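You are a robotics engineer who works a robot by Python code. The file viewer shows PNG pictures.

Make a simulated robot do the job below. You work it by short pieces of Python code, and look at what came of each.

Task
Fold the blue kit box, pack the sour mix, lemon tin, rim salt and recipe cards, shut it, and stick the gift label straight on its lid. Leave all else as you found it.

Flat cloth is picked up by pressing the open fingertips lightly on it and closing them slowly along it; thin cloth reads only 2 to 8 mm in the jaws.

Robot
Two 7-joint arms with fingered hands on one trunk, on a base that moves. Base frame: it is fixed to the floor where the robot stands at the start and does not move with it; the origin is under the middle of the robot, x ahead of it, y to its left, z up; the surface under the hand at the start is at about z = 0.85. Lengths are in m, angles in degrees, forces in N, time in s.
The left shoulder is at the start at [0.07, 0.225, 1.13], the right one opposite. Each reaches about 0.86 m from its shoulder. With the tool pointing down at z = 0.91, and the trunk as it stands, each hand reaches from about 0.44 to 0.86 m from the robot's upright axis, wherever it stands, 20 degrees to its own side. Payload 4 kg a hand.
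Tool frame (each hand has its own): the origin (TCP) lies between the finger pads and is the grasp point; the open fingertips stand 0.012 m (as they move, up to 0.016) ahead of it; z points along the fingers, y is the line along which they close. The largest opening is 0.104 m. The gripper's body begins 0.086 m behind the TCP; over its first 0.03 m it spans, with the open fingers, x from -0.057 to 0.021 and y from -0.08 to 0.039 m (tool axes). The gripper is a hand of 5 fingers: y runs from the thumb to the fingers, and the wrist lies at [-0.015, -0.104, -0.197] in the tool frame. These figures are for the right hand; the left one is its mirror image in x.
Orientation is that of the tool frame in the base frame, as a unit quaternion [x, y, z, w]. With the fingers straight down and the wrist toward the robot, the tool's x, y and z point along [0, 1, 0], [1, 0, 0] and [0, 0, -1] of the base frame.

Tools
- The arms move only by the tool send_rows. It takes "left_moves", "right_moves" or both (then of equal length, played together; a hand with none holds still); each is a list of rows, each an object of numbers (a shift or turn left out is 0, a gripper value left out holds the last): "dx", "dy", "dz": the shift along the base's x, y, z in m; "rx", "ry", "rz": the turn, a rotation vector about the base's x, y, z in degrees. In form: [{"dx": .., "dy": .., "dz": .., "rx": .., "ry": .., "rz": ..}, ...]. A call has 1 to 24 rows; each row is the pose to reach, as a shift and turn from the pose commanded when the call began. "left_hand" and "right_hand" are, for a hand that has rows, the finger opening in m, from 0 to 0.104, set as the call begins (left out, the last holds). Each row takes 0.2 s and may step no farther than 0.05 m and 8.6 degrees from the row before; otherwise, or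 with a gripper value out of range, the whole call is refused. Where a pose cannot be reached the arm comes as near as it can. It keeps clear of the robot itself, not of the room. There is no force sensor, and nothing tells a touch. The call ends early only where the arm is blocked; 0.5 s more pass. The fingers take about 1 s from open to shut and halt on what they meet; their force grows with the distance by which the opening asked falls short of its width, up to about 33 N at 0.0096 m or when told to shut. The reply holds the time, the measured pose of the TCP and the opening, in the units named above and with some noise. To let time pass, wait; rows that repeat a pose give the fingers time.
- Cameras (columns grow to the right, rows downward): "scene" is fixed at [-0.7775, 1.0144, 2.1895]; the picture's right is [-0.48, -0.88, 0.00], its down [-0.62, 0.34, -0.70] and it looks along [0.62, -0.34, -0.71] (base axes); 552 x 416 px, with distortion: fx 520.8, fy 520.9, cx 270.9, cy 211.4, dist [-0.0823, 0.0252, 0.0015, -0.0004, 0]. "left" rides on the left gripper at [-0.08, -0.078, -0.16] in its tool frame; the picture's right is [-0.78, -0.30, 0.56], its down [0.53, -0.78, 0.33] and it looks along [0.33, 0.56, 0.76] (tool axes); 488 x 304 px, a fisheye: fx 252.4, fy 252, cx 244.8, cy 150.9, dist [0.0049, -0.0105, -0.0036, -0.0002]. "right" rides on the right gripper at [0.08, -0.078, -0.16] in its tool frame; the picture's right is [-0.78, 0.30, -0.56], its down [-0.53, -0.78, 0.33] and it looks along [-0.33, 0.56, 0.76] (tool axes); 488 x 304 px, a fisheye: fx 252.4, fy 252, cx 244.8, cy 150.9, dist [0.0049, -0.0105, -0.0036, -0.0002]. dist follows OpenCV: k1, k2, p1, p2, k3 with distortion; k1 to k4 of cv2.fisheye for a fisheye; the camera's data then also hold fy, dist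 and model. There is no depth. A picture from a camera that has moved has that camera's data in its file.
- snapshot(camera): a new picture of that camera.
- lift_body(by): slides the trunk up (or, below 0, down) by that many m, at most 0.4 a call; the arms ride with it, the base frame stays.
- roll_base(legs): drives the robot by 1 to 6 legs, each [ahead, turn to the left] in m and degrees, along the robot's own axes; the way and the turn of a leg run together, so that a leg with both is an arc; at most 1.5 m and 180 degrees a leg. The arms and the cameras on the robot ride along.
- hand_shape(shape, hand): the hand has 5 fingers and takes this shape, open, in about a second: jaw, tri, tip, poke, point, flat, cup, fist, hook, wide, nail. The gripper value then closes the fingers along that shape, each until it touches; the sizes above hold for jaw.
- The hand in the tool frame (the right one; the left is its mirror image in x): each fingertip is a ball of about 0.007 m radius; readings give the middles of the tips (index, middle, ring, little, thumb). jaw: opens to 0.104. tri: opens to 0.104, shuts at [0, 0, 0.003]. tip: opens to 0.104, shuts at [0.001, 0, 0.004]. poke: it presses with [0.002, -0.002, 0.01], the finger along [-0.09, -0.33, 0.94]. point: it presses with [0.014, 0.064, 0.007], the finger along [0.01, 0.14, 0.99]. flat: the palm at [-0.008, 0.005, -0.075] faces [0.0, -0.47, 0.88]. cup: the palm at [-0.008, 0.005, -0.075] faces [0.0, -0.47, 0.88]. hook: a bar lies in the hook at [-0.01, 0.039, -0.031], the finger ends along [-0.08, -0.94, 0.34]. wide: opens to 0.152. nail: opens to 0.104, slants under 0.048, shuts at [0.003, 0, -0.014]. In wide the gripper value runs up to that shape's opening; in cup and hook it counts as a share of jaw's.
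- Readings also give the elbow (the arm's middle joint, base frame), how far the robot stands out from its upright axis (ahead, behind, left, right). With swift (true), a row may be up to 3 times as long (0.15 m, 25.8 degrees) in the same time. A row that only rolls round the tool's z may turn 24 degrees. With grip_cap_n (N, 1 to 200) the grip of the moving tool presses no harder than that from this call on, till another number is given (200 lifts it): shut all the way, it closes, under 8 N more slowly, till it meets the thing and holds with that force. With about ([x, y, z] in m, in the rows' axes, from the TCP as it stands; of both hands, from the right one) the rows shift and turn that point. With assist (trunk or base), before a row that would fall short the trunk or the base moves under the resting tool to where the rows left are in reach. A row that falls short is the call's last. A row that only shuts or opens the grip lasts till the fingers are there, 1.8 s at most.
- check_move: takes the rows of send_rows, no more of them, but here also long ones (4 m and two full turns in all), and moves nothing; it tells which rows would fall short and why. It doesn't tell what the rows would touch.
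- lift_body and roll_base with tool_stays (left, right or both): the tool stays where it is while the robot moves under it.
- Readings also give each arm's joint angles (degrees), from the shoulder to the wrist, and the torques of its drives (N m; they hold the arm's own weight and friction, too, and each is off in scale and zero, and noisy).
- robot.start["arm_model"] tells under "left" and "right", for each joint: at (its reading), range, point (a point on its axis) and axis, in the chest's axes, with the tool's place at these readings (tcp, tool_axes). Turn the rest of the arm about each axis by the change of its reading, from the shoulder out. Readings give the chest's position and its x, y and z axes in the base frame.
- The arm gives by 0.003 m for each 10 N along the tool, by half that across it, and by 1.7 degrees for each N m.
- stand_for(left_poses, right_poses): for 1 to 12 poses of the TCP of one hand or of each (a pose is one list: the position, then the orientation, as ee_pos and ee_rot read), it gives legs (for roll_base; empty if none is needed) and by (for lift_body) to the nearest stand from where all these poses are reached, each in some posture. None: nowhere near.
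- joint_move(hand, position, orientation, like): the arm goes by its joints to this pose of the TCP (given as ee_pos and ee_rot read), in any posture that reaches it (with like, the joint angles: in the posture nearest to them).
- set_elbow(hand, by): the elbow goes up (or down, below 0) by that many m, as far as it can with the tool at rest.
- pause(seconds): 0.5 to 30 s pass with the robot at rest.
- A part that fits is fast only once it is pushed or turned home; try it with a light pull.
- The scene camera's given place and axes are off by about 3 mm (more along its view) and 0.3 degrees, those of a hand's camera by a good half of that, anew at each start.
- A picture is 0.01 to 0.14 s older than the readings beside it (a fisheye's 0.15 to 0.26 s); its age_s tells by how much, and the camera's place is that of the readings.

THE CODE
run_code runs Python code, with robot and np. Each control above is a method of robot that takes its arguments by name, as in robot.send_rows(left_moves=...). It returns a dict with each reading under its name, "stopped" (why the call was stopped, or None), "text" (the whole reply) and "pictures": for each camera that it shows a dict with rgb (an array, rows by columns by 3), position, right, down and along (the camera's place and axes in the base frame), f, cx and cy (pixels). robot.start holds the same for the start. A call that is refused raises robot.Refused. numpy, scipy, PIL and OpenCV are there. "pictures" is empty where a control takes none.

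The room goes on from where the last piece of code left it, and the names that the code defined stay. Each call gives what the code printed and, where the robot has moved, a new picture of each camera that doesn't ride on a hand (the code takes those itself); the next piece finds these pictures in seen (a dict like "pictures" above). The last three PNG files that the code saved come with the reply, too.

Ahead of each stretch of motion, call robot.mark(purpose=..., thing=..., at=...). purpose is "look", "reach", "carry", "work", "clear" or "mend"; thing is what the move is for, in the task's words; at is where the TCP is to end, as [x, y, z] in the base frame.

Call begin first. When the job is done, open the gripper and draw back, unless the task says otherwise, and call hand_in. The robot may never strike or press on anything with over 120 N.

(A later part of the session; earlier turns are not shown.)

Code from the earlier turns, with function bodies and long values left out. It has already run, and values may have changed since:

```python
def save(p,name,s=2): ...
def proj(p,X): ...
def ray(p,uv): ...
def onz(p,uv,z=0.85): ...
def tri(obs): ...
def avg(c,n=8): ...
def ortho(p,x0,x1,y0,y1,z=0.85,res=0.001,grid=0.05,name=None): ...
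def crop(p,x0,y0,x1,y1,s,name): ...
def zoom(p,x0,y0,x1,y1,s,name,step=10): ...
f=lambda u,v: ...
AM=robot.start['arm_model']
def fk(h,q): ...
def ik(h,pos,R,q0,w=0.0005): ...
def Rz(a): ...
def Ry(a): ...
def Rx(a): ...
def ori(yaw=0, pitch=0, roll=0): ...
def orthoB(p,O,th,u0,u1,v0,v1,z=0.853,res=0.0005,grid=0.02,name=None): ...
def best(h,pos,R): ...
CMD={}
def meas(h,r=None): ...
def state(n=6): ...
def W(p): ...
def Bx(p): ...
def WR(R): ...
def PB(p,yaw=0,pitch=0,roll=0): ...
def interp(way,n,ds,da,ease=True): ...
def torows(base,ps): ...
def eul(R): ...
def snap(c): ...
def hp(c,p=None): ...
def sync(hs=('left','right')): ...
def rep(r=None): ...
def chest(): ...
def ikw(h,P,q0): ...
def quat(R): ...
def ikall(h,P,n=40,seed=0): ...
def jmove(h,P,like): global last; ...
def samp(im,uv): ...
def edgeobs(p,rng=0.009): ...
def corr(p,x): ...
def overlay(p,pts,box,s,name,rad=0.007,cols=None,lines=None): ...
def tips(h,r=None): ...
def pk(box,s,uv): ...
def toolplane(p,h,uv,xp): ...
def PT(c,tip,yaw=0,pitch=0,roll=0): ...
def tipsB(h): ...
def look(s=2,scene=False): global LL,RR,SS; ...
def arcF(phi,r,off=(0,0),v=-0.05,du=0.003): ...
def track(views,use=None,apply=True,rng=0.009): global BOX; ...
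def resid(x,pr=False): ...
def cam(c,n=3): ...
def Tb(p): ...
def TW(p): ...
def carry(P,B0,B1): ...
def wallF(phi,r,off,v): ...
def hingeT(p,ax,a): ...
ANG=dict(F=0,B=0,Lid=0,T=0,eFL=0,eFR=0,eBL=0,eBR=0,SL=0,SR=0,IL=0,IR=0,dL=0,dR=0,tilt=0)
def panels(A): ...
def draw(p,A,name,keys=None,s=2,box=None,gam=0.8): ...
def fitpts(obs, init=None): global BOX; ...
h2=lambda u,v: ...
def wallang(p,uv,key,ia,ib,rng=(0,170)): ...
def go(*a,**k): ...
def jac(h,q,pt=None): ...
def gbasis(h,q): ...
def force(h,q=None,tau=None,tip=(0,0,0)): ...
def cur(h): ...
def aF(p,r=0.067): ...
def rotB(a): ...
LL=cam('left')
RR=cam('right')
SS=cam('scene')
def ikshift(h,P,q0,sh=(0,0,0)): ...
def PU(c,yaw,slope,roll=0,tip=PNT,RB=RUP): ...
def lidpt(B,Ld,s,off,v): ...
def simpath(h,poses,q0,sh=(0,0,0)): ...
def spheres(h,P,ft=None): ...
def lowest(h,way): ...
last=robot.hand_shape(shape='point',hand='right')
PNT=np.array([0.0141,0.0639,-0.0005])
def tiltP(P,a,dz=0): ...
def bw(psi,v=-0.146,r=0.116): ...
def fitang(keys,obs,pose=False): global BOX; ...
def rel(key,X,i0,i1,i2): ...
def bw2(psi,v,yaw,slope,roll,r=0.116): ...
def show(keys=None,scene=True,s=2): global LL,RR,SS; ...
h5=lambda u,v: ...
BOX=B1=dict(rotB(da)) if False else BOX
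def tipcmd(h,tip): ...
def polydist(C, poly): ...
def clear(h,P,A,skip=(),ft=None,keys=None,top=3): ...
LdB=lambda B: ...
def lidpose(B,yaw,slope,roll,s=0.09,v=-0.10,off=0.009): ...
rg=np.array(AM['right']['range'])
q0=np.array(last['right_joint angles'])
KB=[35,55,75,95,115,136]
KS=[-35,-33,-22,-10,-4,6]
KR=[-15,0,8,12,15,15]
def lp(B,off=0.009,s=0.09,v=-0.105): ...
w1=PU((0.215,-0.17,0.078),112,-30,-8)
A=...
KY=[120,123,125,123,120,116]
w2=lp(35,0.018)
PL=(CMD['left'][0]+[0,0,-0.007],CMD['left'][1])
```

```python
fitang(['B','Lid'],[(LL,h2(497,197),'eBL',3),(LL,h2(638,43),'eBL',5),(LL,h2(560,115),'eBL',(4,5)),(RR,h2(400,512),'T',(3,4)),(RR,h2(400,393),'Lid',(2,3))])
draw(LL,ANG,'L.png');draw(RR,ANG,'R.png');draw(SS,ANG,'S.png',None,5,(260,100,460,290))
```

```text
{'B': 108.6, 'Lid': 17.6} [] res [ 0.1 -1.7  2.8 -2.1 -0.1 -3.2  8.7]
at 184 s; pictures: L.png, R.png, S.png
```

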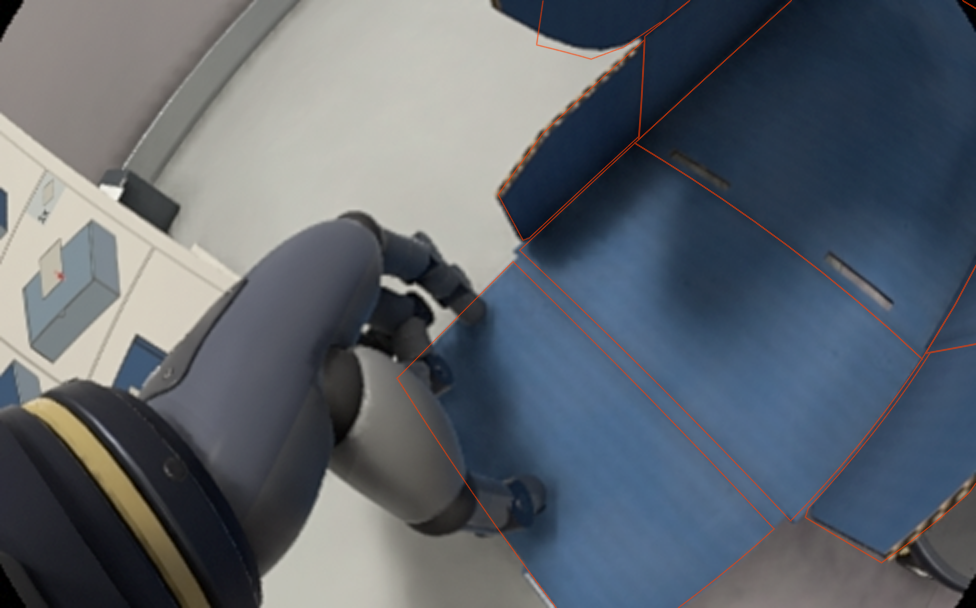

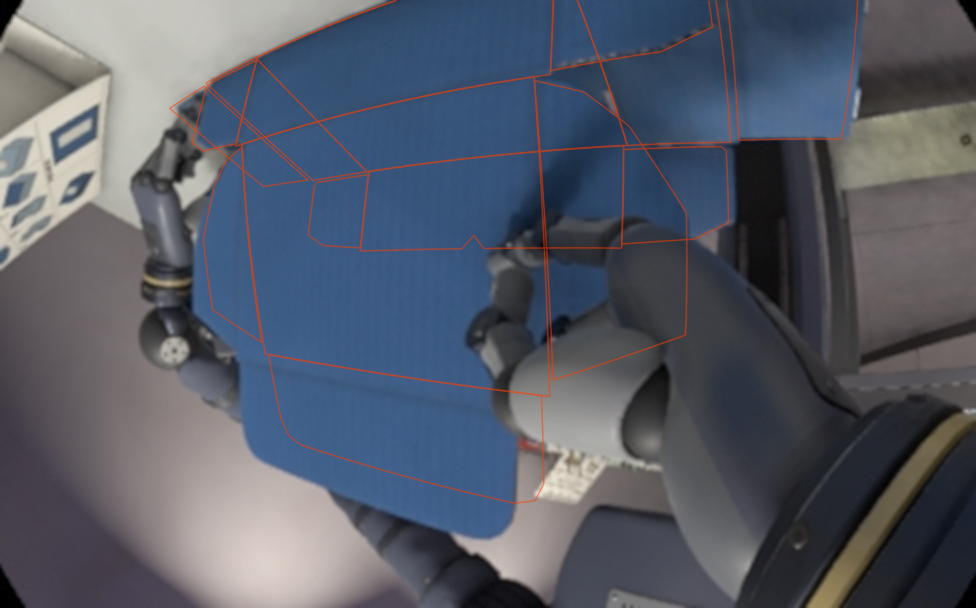

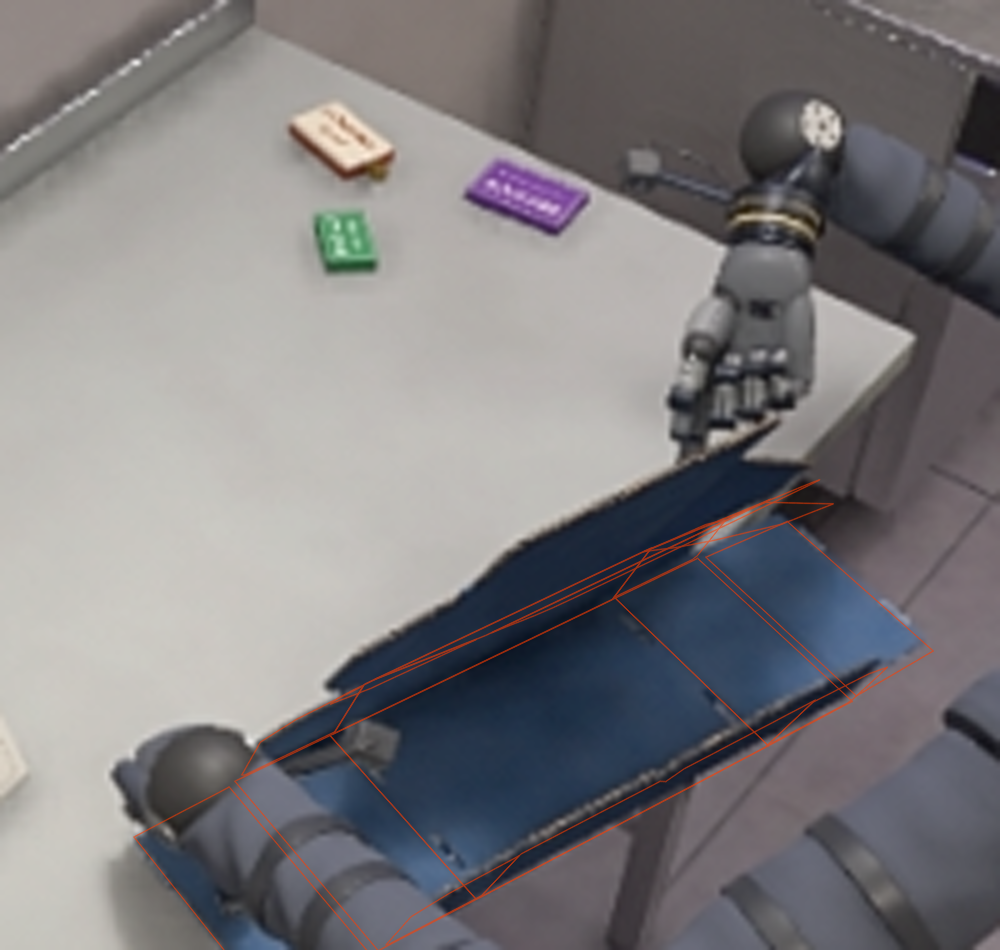

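```python
LdB=lambda B:float(np.interp(B,[108,136],[7,10]))
KB=[108,122,137];KY=[123,121,118];KS=[-9,-5,1];KR=[12,15,15]
robot.mark(purpose='work',thing='back wall of the blue kit box',at=[float(x) for x in lp(137)[0]])
go(right=[lp(B) for B in (118,128,137)],ds=0.03)
print(force('left'),force('right',tip=PNT),tipsB('right')[0])
ANG.update(B=135,Lid=10)
show()
```

```text
left box [ 30.4 247.5  13.6] ypr [-17.3  -0.7  -9. ] err [ 3.4 -1.7 19.1] 1.3deg w 0.0703 nail q [ 34  56 -48  83  88 -48 -27] elb [-353.  301.  275.]
right box [ -46.8 -103.   176.6] ypr [-62.4 -88.9 -14.6] err [-2.3 -0.3  0.9] 0.5deg w 0.0964 point q [ 19  28 -31 120  85 -88 145] elb [ -74. -516.  158.]
[  4.9  -1.4 -31.4] [-1.6 -1.6  2.3] [ -48.6 -106.   113.5]
at 185 s; pictures: scene, L.png, R.png, S.png
```

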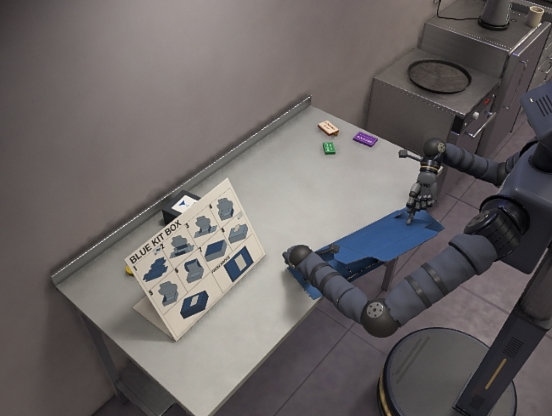

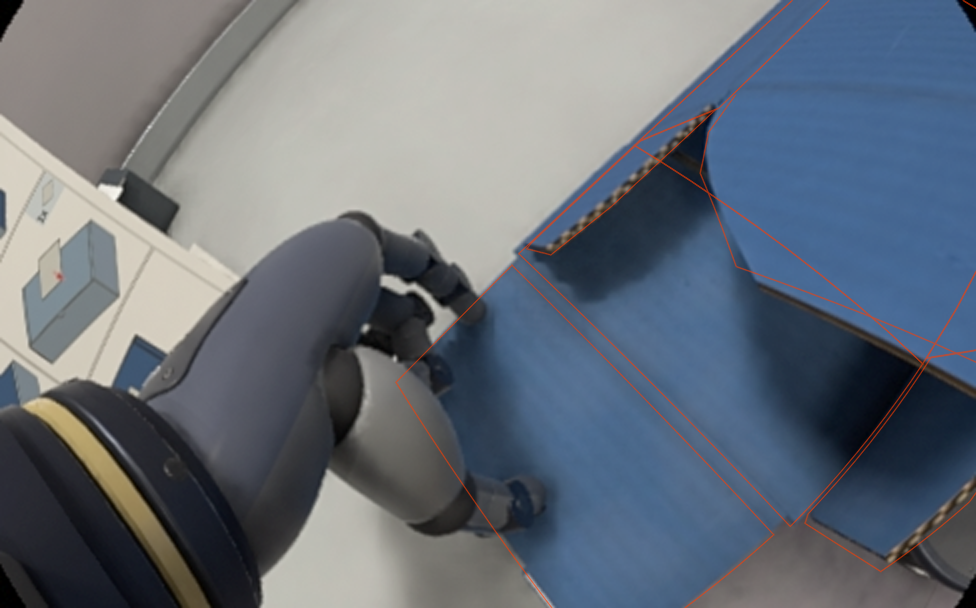

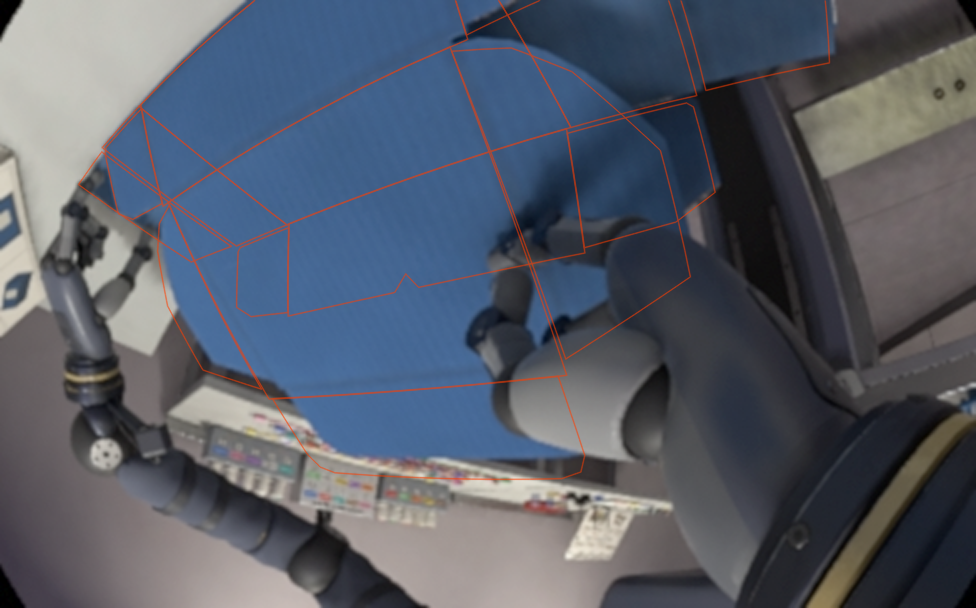

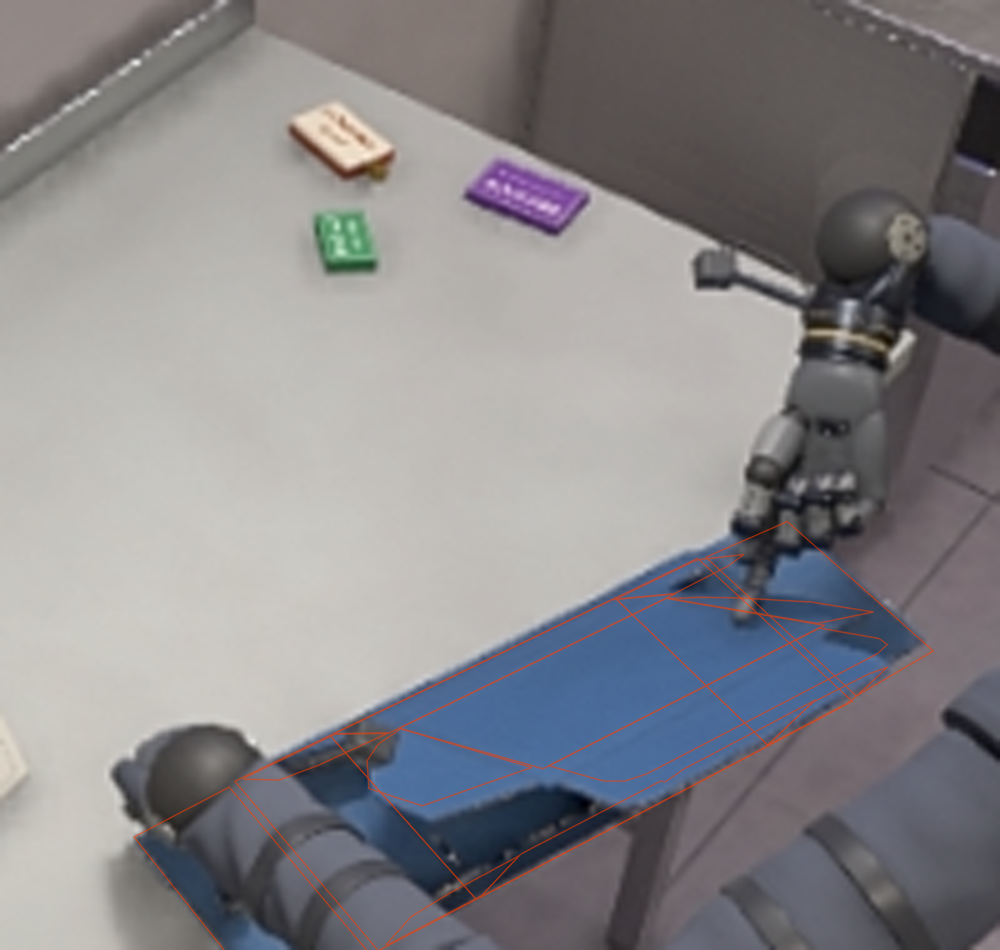

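```python
track([LL],use=['cs','inner','innerB','cb'],apply=False)
fitang(['B'],[(LL,h2(548,249),'eBL',3),(LL,h2(714,106),'eBL',5),(LL,h2(630,185),'eBL',(4,5))])
fitang(['Lid'],[(LL,h2(756,282),'dL',3),(RR,h2(400,383),'Lid',(2,3))])
draw(LL,ANG,'L.png',None,4,(230,20,488,230))
```

```text
n 2 rms px 0.0 shift [-0.7 -1.8  0. ] dth 0.04
{'B': 134.2} [] res [ 0.1  1.5 -0.5  0.1  0.7]
{'Lid': 16.1} [] res [-5.7  0.7  3.3]
at 185 s; pictures: L.png
```

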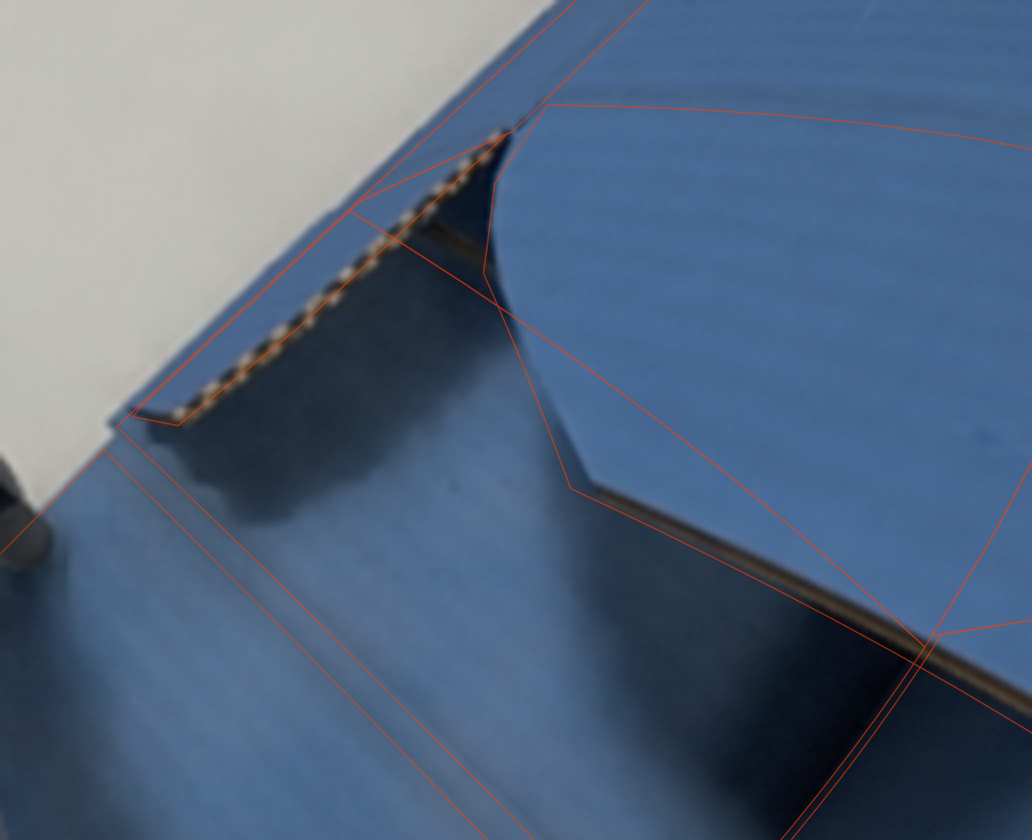

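```python
def PI(c,yaw,pitch=0,roll=0): return PT(c,PNT,yaw,pitch,roll)
LdB=lambda B:10
KB=[75,108,122,137];KY=[123,123,121,118];KS=[-12,-9,-5,1];KR=[12,12,15,15]
relw=[lp(B) for B in (120,103,86)]
wa=PU((0.085,-0.225,0.165),112,0,35)
wb=PU((-0.03,-0.26,0.12),80,25,95)
wc=PI((-0.108,-0.24,0.035),50,18)
wd=PI((-0.100,-0.24,-0.010),45,10)
way=relw+[wa,wb,wc,wd]
path=interp([CMD['right']]+way,24,0.045,8,False)
simpath('right',path,last['right_joint angles'])
A=dict(ANG);A.update(B=97,Lid=10)
for P in path[3:]: print(clear('right',P,A,top=2))
go(right=way,check=True)
```

```text
[   4. -110.  211.] [ 24.  27. -26. 109.  96. -93. 136.] 0.0 0.0 elb [ -55. -506.  166.]
[  60. -115.  230.] [ 31.  25. -23.  97. 101. -97. 128.] 0.0 0.0 elb [ -26. -486.  181.]
[  95. -134.  232.] [  34.   27.  -22.   90.  103. -100.  129.] 0.0 0.0 elb [ -13. -493.  195.]
[ 101. -174.  228.] [  34.   32.  -21.   92.  106. -103.  138.] 0.0 0.0 elb [ -12. -520.  206.]
[ 108. -214.  225.] [  33.   37.  -20.   92.  110. -107.  147.] 0.0 0.0 elb [ -16. -547.  217.]
[  98. -223.  212.] [  29.   39.  -19.   95.  112. -104.  155.] 0.0 0.0 elb [ -30. -562.  212.]
[  88. -230.  198.] [  24.   41.  -18.   97.  114. -101.  164.] 0.0 0.0 elb [ -48. -578.  207.]
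[  77. -237.  185.] [ 22.  49. -25. 100. 121. -91. 169.] 0.0 0.0 elb [ -57. -615.  231.]
[  67. -244.  171.] [ 29.  61. -44. 102. 134. -77. 169.] 0.0 0.0 elb [ -48. -652.  287.]
[  56. -252.  158.] [ 41.  68. -65. 105. 144. -67. 169.] 0.0 0.0 elb [ -40. -668.  330.]
[  46. -259.  144.] [ 57.  72. -88. 107. 154. -60. 169.] 0.0 0.0 elb [ -35. -675.  365.]
[  36. -266.  130.] [  67.   74. -104.  109.  161.  -55.  169.] 0.0024 1.4 elb [ -36. -680.  383.]
[  21. -270.  119.] [ 42.  77. -84. 112. 161. -49. 169.] 0.0092 5.6 elb [ -67. -696.  362.]
[   6. -272.  109.] [  7.  77. -53. 117. 161. -42. 169.] 0.0144 8.7 elb [-106. -711.  342.]
[ -10. -275.   99.] [-21.  73. -30. 121. 161. -35. 169.] 0.0185 11.2 elb [-149. -721.  325.]
[ -25. -277.   88.] [-37.  67. -19. 125. 161. -28. 169.] 0.0216 13.1 elb [-195. -724.  311.]
[ -41. -280.   78.] [-46.  59. -15. 128. 161. -20. 169.] 0.0236 14.4 elb [-245. -720.  295.]
[ -56. -282.   68.] [-52.  52. -14. 132. 161. -13. 169.] 0.0249 15.2 elb [-290. -711.  287.]
[ -72. -285.   57.] [-57.  44. -14. 134. 161.  -6. 169.] 0.0253 15.5 elb [-338. -694.  282.]
[ -88. -288.   47.] [-60.  35. -15. 137. 161.   1. 169.] 0.0252 15.5 elb [-385. -668.  276.]
[-103. -290.   37.] [-63.  27. -16. 138. 161.   8. 169.] 0.0245 15.2 elb [-425. -639.  278.]
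[-119. -293.   26.] [-63.  18. -19. 140. 161.  18. 169.] 0.0243 15.0 elb [-458. -599.  269.]
[-134. -295.   16.] [-63.  10. -20. 141. 161.  28. 169.] 0.0253 14.8 elb [-482. -559.  265.]
[-134. -294.  -22.] [-63.   1. -17. 136. 161.  29. 169.] 0.0178 12.1 elb [-501. -512.  263.]
[(47, 'index', 'dR'), (64, 'index', 'Lid')]
[(65, 'index', 'dR'), (97, 'index', 'eBR')]
[(58, 'index', 'dR'), (93, 'index', 'eBR')]
[(55, 'index', 'dR'), (89, 'thumb', 'dR')]
[(58, 'index', 'dR'), (87, 'thumb', 'dR')]
[(65, 'index', 'dR'), (88, 'thumb', 'dR')]
[(73, 'index', 'dR'), (93, 'thumb', 'dR')]
[(82, 'index', 'dR'), (98, 'lPIP', 'dR')]
[(91, 'index', 'dR'), (97, 'lPIP', 'dR')]
[(94, 'index', 'eFR'), (96, 'index', 'dR')]
[(81, 'index', 'eFR'), (97, 'lPIP', 'dR')]
[(70, 'index', 'eFR'), (100, 'index', 'IR')]
[(59, 'index', 'eFR'), (90, 'thumb', 'eFR')]
[(50, 'index', 'eFR'), (80, 'thumb', 'eFR')]
[(41, 'index', 'eFR'), (72, 'thumb', 'eFR')]
[(33, 'index', 'eFR'), (67, 'thumb', 'eFR')]
[(27, 'index', 'eFR'), (62, 'iPIP', 'eFR')]
[(24, 'index', 'eFR'), (55, 'index', 'IR')]
[(28, 'index', 'eFR'), (45, 'index', 'IR')]
[(35, 'index', 'eFR'), (37, 'index', 'IR')]
[(16, 'index', 'IR'), (27, 'iPIP', 'IR')]
39 rows; right hand would fall short: row 13, 14, 15, 16, 17, 18, 19, 20, 21 (row 13: joint 5, 7 at its end (1 is at the shoulder); short by 0.004 m and 3.0 degrees; another posture of the arm reaches the last pose; with assist the robot looks for a place from which the rows are in reach)
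right fingertips at the last pose, as now bent (base frame): [[-0.019, -0.085, 0.839], [-0.055, -0.158, 0.884], [-0.046, -0.171, 0.889], [-0.038, -0.179, 0.893], [-0.046, -0.107, 0.86]]
at 185 s; pictures: scene
```

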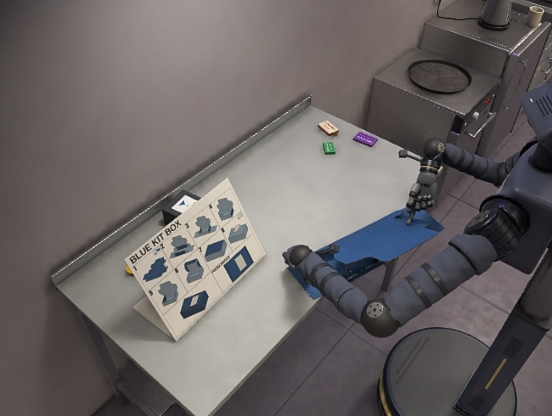

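```python
wa=PU((0.085,-0.225,0.165),112,0,-25)
wb=PU((-0.03,-0.26,0.12),80,35,-105)
way=relw+[wa,wb,wc,wd]
path=interp([CMD['right']]+way,20,0.045,8,False)
simpath('right',path,last['right_joint angles'])
A=dict(ANG);A.update(B=97,Lid=10)
for P in path[3:]: print(clear('right',P,A,top=2))
go(right=way,check=True)
for o in ikall('right',wd,30)[:6]: print(round(o[0]),o[1].round(),(o[2]*1000).round())
```

```text
[   6. -110.  212.] [ 25.  27. -26. 109.  96. -93. 136.] 0.0 0.0 elb [ -51. -505.  169.]
[  65. -115.  230.] [ 31.  25. -23.  96. 101. -97. 127.] 0.0 0.0 elb [ -26. -486.  181.]
[  86. -134.  231.] [ 31.  28. -21.  96. 100. -96. 122.] 0.0 0.0 elb [ -24. -503.  188.]
[  74. -168.  226.] [ 22.  33. -15. 107.  96. -91. 118.] 0.0 0.0 elb [ -58. -543.  179.]
[  62. -202.  221.] [ 12.  37.  -7. 117.  92. -86. 112.] 0.0 0.0 elb [ -96. -579.  176.]
[  50. -235.  217.] [ -1.  38.   4. 125.  89. -81. 104.] 0.0 0.0 elb [-150. -605.  171.]
[  32. -243.  202.] [ -9.  38.   7. 132.  82. -77.  97.] 0.0 0.0 elb [-184. -618.  172.]
[  14. -247.  186.] [-17.  36.   9. 138.  72. -72.  90.] 0.0 0.0 elb [-222. -623.  171.]
[  -5. -250.  169.] [-27.  39.   8. 141.  65. -60.  83.] 0.0045 1.4 elb [-255. -648.  194.]
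[ -24. -254.  153.] [-37.  63.  -4. 141.  44. -26.  98.] 0.0138 4.1 elb [-206. -720.  297.]
[ -43. -258.  136.] [-45.  58.  -7. 141.  15. -18. 105.] 0.0176 5.1 elb [-245. -718.  291.]
[ -61. -261.  120.] [-53.  43.  -7. 141.   0. -14.  94.] 0.0143 4.2 elb [-330. -689.  267.]
[ -80. -265.  104.] [-60.  30.  -7. 141.  -9.  -8.  81.] 0.0044 1.3 elb [-403. -651.  269.]
[ -93. -269.   88.] [-63.  29.  -8. 140. -35.  -5.  94.] 0.0 0.0 elb [-415. -649.  280.]
[-102. -275.   74.] [-63.  33.  -9. 140. -39.  -8.  89.] 0.0 0.0 elb [-399. -664.  285.]
[-110. -280.   60.] [-62.  38. -12. 140. -42. -11.  84.] 0.0 0.0 elb [-376. -680.  289.]
[-118. -285.   46.] [-60.  43. -16. 140. -44. -16.  78.] 0.0 0.0 elb [-350. -694.  290.]
[-127. -290.   31.] [-57.  47. -21. 140. -46. -21.  70.] 0.0 0.0 elb [-327. -702.  288.]
[-135. -295.   17.] [-54.  50. -28. 139. -46. -27.  60.] 0.0 0.0 elb [-308. -706.  286.]
[-134. -294.  -22.] [-44.  47. -36. 136. -34. -39.  51.] 0.0 0.0 elb [-297. -688.  250.]
[(40, 'index', 'dR'), (47, 'index', 'Lid')]
[(50, 'index', 'dR'), (73, 'iPIP', 'dR')]
[(63, 'index', 'dR'), (89, 'thumb', 'dR')]
[(61, 'index', 'dR'), (86, 'thumb', 'dR')]
[(58, 'index', 'dR'), (80, 'thumb', 'dR')]
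[(57, 'index', 'dR'), (78, 'thumb', 'dR')]
[(59, 'index', 'dR'), (81, 'thumb', 'dR')]
[(64, 'index', 'dR'), (88, 'thumb', 'dR')]
[(73, 'index', 'dR'), (101, 'thumb', 'dR')]
[(87, 'index', 'dR'), (97, 'lPIP', 'IR')]
[(94, 'lPIP', 'IR'), (95, 'index', 'eFR')]
[(79, 'index', 'eFR'), (87, 'thumb', 'eFR')]
[(62, 'index', 'eFR'), (76, 'thumb', 'eFR')]
[(47, 'index', 'eFR'), (63, 'index', 'IR')]
[(36, 'index', 'eFR'), (47, 'index', 'IR')]
[(35, 'index', 'eFR'), (37, 'index', 'IR')]
[(16, 'index', 'IR'), (27, 'iPIP', 'IR')]
34 rows; right hand would fall short: row 12, 13, 14, 15, 16, 17, 18, 19, 20 (row 12: joint 4 at its end (1 is at the shoulder); short by 0.018 m and 8.0 degrees; another posture of the arm reaches the last pose; with assist the robot looks for a place from which the rows are in reach)
right fingertips at the last pose, as now bent (base frame): [[-0.019, -0.085, 0.839], [-0.055, -0.158, 0.884], [-0.046, -0.171, 0.889], [-0.038, -0.179, 0.893], [-0.046, -0.107, 0.86]]
8 [ -4.  62. -82. 136. -45. -57.  81.] [-148. -686.  256.]
8 [  16.   61. -104.  136.  -46.  -64.   89.] [ -99. -668.  259.]
8 [ -9.  61. -77. 136. -45. -56.  78.] [-161. -690.  255.]
8 [-38.  51. -42. 136. -38. -42.  59.] [-266. -694.  251.]
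8 [-26.  58. -58. 136. -42. -49.  70.] [-212. -697.  253.]
8 [ 11.  62. -98. 136. 134.  63. -94.] [-112. -674.  259.]
at 185 s; pictures: scene
```

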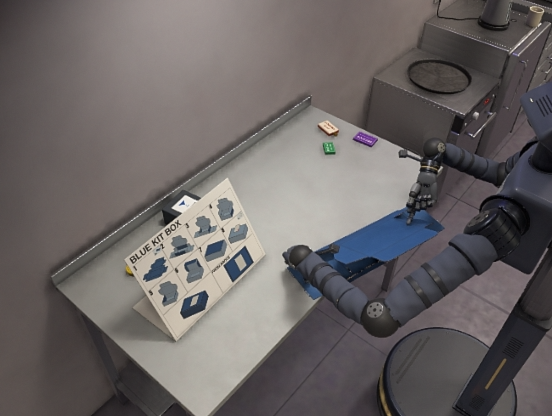

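```python
def ptf(A):
    z=0.001;P={}
    T0=np.eye(4)
    TF=T0@hingeT((-0.0812,0,z),(0,1,0),A['F']);TB=T0@hingeT((0.0812,0,z),(0,-1,0),A['B']);TL=TB@hingeT((0.159,0,z),(0,-1,0),A['Lid']);TT=TL@hingeT((0.318,0,z),(0,-1,0),A['T'])
    P.update(base=T0,F=TF,B=TB,Lid=TL,T=TT)
    for s,m in (('L',1),('R',-1)):
        P['eF'+s]=TF@hingeT((0,m*.1223,z),(m,0,0),A['eF'+s]);P['eB'+s]=TB@hingeT((0,m*.1223,z),(m,0,0),A['eB'+s])
        TS=T0@hingeT((0,m*.1252,z),(m,0,0),A['S'+s]);P['S'+s]=TS
        P['I'+s]=TS@hingeT((0,m*.203,z),(m,0,0),A['I'+s]/2)@hingeT((0,m*.209,z),(m,0,0),A['I'+s]/2)
        P['d'+s]=TL@hingeT((0,m*.114,z),(m,0,0),A['d'+s])
    return P
def onp(k,a,b,off=-0.0085,**kw):
    # point over blank point (a,b) of panel k; off<0 = on the outside (the table side of the flat blank)
    A=dict(ANG);A.update(kw);return (ptf(A)[k]@[a,b,0.001+off,1])[:3]
def AA(**kw):
    A=dict(ANG);A.update(kw);return A
Bsave=dict(BOX)
B0=dict(BOX);pw=W((0.030,0.249,0));BOX=rotB(10)
print('after push',Tb(BOX['O']),BOX['th'])
ANG.update(B=88,Lid=10)
q=np.array([-9,61,-77,136,-45,-56,78.])
print('front ear')
for e,yaw,pitch in [(0,50,22),(30,55,20),(60,65,18),(90,75,15),(112,80,12),(132,80,12)]:
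    P=PI(onp('eFR',-0.0812-0.035,-0.1223-0.058,eFR=e),yaw,pitch)
    q,er,a=ikshift('right',P,q,(0,0,0.09));print(e,q,er,a,clear('right',P,AA(eFR=e),('index',),top=2))
print('back ear')
for e,yaw,pitch in [(0,95,25),(30,85,25),(60,70,22),(90,60,20),(112,55,18),(132,55,15)]:
    P=PI(onp('eBR',0.0812+0.035,-0.1223-0.060,eBR=e),yaw,pitch)
    q,er,a=ikshift('right',P,q,(0,0,0.09));print(e,q,er,a,clear('right',P,AA(eFR=95,eBR=e),('index',),top=3))
BOX=Bsave
simpath('right',path,last['right_joint angles'],(0,0,0.09))
```

```text
after push [0.0354 0.1011 0.    ] 12.367311126549891
front ear
0 [  0.  57. -69. 113. -61. -23.  96.] 0.0 0.0 [(0, 'iPIP', 'eFR'), (24, 'thumb', 'eFR')]
30 [ 14.  59. -77. 112. -48. -18.  88.] 0.0 0.0 [(6, 'iPIP', 'eFR'), (32, 'thumb', 'eFR')]
60 [ 37.  58. -94. 109. -36.  -9.  83.] 0.0 0.0 [(12, 'iPIP', 'eFR'), (36, 'thumb', 'eFR')]
90 [  58.   51. -113.  104.  -29.   -4.   84.] 0.0 0.0 [(18, 'iPIP', 'eFR'), (36, 'thumb', 'eFR')]
112 [  69.   44. -124.  102.  -25.   -3.   86.] 0.0 0.0 [(21, 'iPIP', 'eFR'), (32, 'thumb', 'eFR')]
132 [  69.   41. -125.  103.  -24.   -7.   86.] 0.0 0.0 [(23, 'iPIP', 'eFR'), (24, 'thumb', 'eFR')]
back ear
0 [  56.   30. -104.   39.   -8.   61.   54.] 0.0 0.0 [(10, 'iPIP', 'eBR'), (16, 'thumb', 'eBR'), (37, 'thumb', 'IR')]
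30 [  53.   43. -102.   65.   -4.   40.   53.] 0.0 0.0 [(16, 'iPIP', 'eBR'), (22, 'thumb', 'eBR'), (28, 'tMCP', 'IR')]
60 [ 43.  51. -93.  87.  -0.  12.  50.] 0.0 0.0 [(19, 'iPIP', 'eBR'), (26, 'thumb', 'eBR'), (32, 'tMCP', 'IR')]
90 [ 31.  49. -81.  97.  -4.  -7.  52.] 0.0 0.0 [(21, 'iPIP', 'eBR'), (33, 'thumb', 'eBR'), (37, 'tMCP', 'IR')]
112 [ 30.  46. -79. 100.  -4. -18.  53.] 0.0 0.0 [(18, 'thumb', 'eFR'), (20, 'iPIP', 'eBR'), (31, 'lMCP', 'dR')]
132 [ 36.  43. -84.  99.   3. -22.  51.] 0.0 0.0 [(11, 'lMCP', 'dR'), (15, 'iPIP', 'eBR'), (15, 'thumb', 'eFR')]
[   6. -110.  212.] [ 18.  26. -29. 100.  91. -89. 122.] 0.0 0.0 elb [ -83. -510.  240.]
[  65. -115.  230.] [ 26.  24. -26.  87.  96. -94. 114.] 0.0 0.0 elb [ -49. -487.  255.]
[  86. -134.  231.] [ 25.  26. -24.  88.  95. -93. 109.] 0.0 0.0 elb [ -51. -500.  257.]
[  74. -168.  226.] [ 16.  32. -18.  99.  92. -86. 104.] 0.0 0.0 elb [ -85. -546.  254.]
[  62. -202.  221.] [  5.  36. -11. 108.  89. -79.  98.] 0.0 0.0 elb [-128. -584.  254.]
[  50. -235.  217.] [ -8.  38.  -2. 116.  87. -72.  89.] 0.0 0.0 elb [-180. -614.  260.]
[  32. -243.  202.] [-15.  37.   0. 121.  79. -66.  83.] 0.0 0.0 elb [-212. -621.  260.]
[  14. -247.  186.] [-23.  36.   1. 126.  70. -59.  76.] 0.0 0.0 elb [-249. -629.  267.]
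[  -5. -250.  169.] [-31.  33.   1. 130.  61. -51.  69.] 0.0 0.0 elb [-291. -629.  272.]
[ -24. -254.  153.] [-38.  30.  -0. 132.  52. -42.  61.] 0.0 0.0 elb [-328. -626.  282.]
[ -43. -258.  136.] [-45.  28.  -3. 132.  45. -29.  51.] 0.0 0.0 elb [-362. -627.  299.]
[ -61. -261.  120.] [-50.  26.  -6. 129.  39. -15.  43.] 0.0 0.0 elb [-388. -624.  313.]
[ -80. -265.  104.] [-54.  26. -11. 125.  32.   0.  36.] 0.0 0.0 elb [-402. -627.  328.]
[ -93. -269.   88.] [-54.  26. -13. 122.  27.   7.  31.] 0.0 0.0 elb [-403. -627.  328.]
[-102. -275.   74.] [-54.  28. -13. 121.  22.   5.  26.] 0.0 0.0 elb [-395. -635.  331.]
[-110. -280.   60.] [-54.  29. -14. 121.  17.   2.  21.] 0.0 0.0 elb [-392. -639.  333.]
[-118. -285.   46.] [-54.  29. -14. 121.  11.  -1.  16.] 0.0 0.0 elb [-392. -639.  333.]
[-127. -290.   31.] [-54.  29. -15. 121.   5.  -4.  10.] 0.0 0.0 elb [-392. -639.  333.]
[-135. -295.   17.] [-54.  28. -17. 121.  -1.  -7.   5.] 0.0 0.0 elb [-396. -634.  331.]
[-134. -294.  -22.] [-50.  21. -17. 117.  -4. -18.   4.] 0.0 0.0 elb [-407. -599.  306.]
at 185 s; pictures: none, as the robot has not moved
```

```python
robot.mark(purpose='clear',thing='back wall of the blue kit box',at=[float(x) for x in wa[0]])
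go(right=relw+[wa],ds=0.048,quiet=True)
last=robot.lift_body(by=0.09,tool_stays='both');print(last['stopped'])
rep();print(force('left'))
c0=dict(CMD);sync(['right'])
ANG.update(B=95,Lid=10)
show()
```

```text
None
left box [ 29.9 248.8  14.2] ypr [-17.1  -0.8  -9. ] err [ 2.9 -0.4 19.8] 1.2deg w 0.0705 nail q [ 31  48 -50  68  92 -42 -40] elb [-331.  273.  329.]
right box [  46.8 -240.2  215. ] ypr [-67.8 -89.8  25.4] err [-1.7 -0.4 -1.2] 0.4deg w 0.0964 point q [ -9  37  -1 116  86 -72  88] elb [-185. -609.  258.]
[  4.1  -0.6 -32.9]
at 191 s; pictures: scene, L.png, R.png, S.png
```

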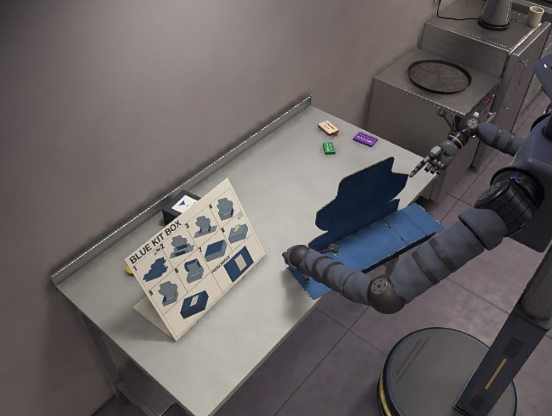

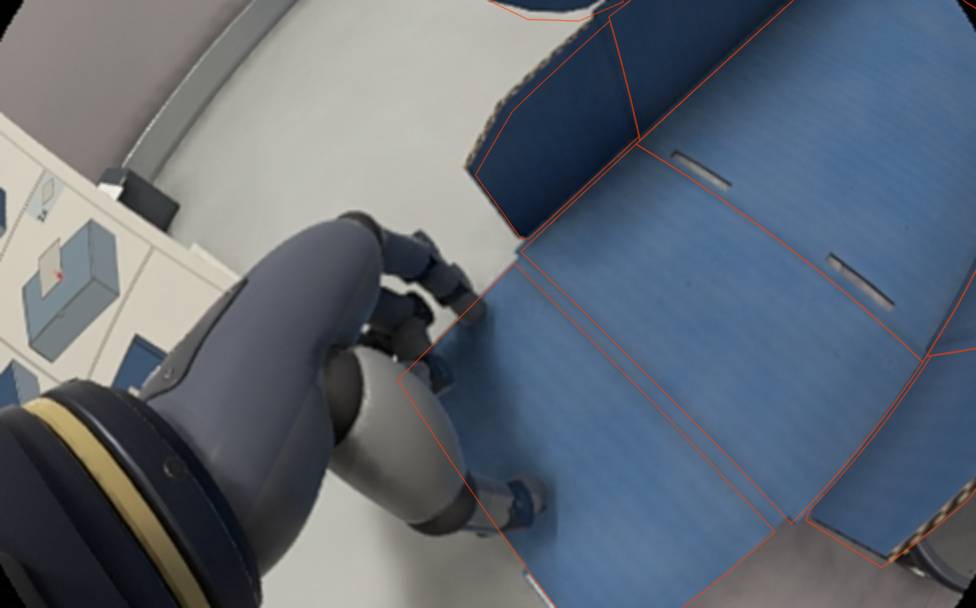

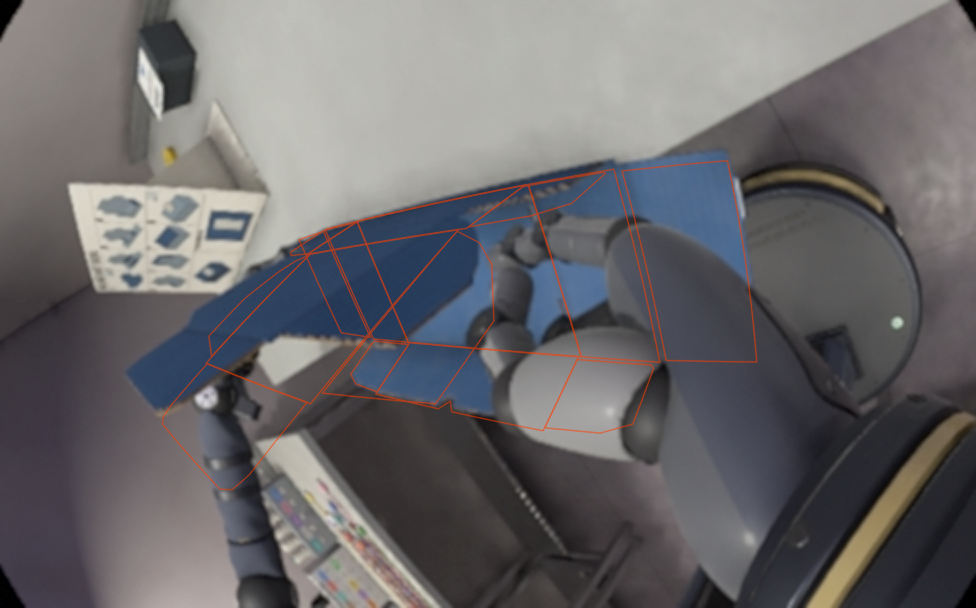

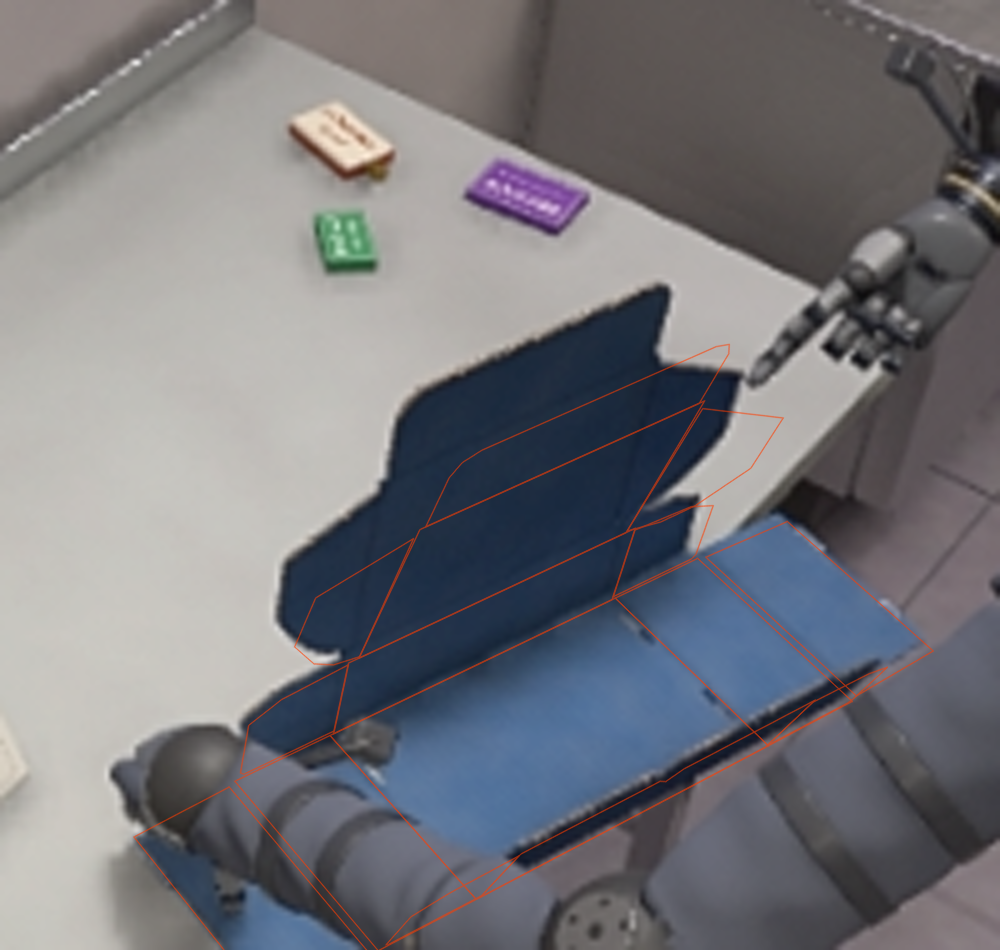

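```python
fitang(['B'],[(LL,h2(468,165),'eBL',3),(LL,h2(550,52),'eBL',(4,5)),(LL,h2(503,103),'eBL',4)])
ANG['Lid']=0
fitang(['Lid'],[(SS,h5(385,482),'T',0),(SS,h5(385,482),'Lid',2),(SS,h5(530,345),'T',(3,4))][1:])
fitang(['dR'],[(SS,h5(740,374),'dR',4),(RR,h2(385,345),'dR',4)])
draw(LL,ANG,'L.png');draw(RR,ANG,'R.png');draw(SS,ANG,'S.png',None,5,(260,100,460,290))
```

```text
{'B': 89.4} [] res [-1.   1.  -1.4 -1.5  0.2]
{'Lid': 7.0} [] res [0.8 2.1 1.3]
{'dR': 3.9} [] res [ 1.  -1.1  3.9 -2.1]
at 191 s; pictures: L.png, R.png, S.png
```

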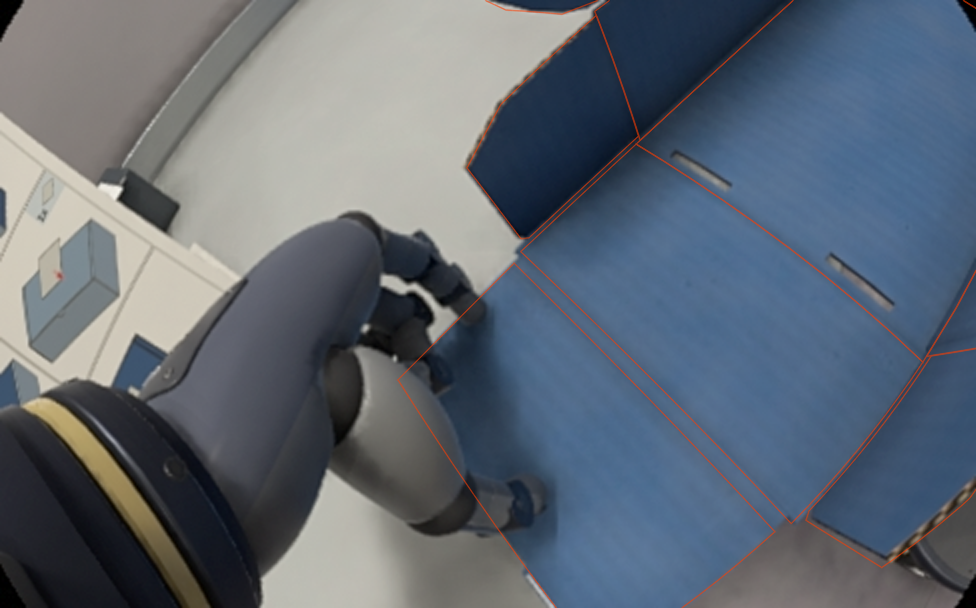

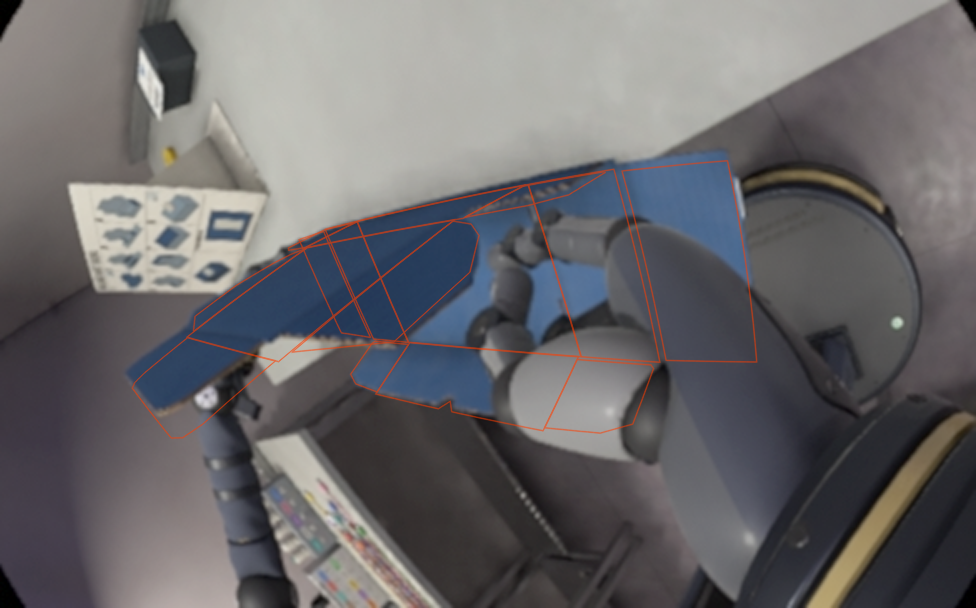

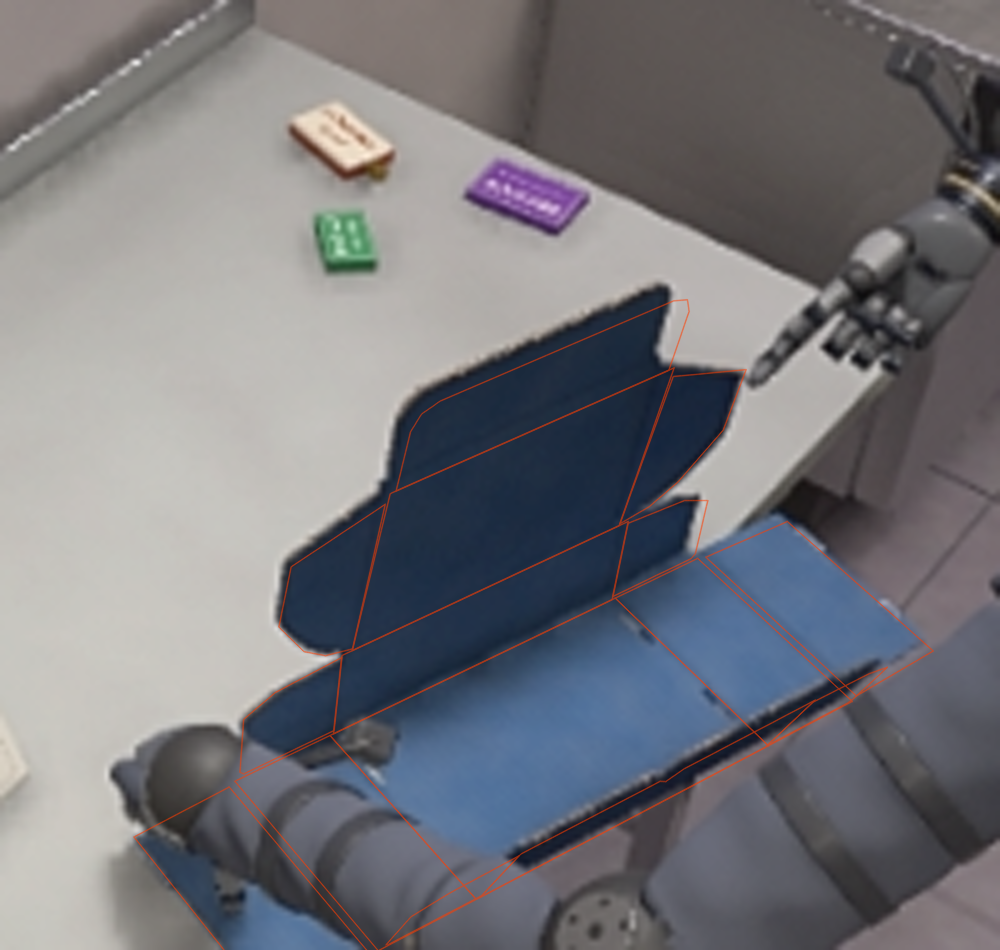

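```python
ANG.update(Lid=5,dR=6)
wd=PI((-0.102,-0.24,-0.008),45,6);we=PI((-0.0885,-0.24,-0.008),45,6)
robot.mark(purpose='reach',thing='right flap of the blue kit box',at=[float(x) for x in wd[0]])
go(right=[wb,wc,wd],ds=0.045)
print(tipsB('right')[0])
look(2)
```

```text
left box [ 29.1 247.3  12.8] ypr [-17.2  -0.7  -9.1] err [ 2.1 -1.9 18.3] 1.2deg w 0.0703 nail q [ 31  48 -50  68  92 -42 -41] elb [-331.  273.  329.]
right box [-134.4 -293.6  -14.3] ypr [44.7  6.1  0.4] err [2.5 1.3 0.9] 0.5deg w 0.0964 point q [-49  20 -17 121   0 -26   0] elb [-410. -588.  303.]
[ -99.1 -239.2   -8.4]
at 196 s; pictures: scene, L.png, R.png
```

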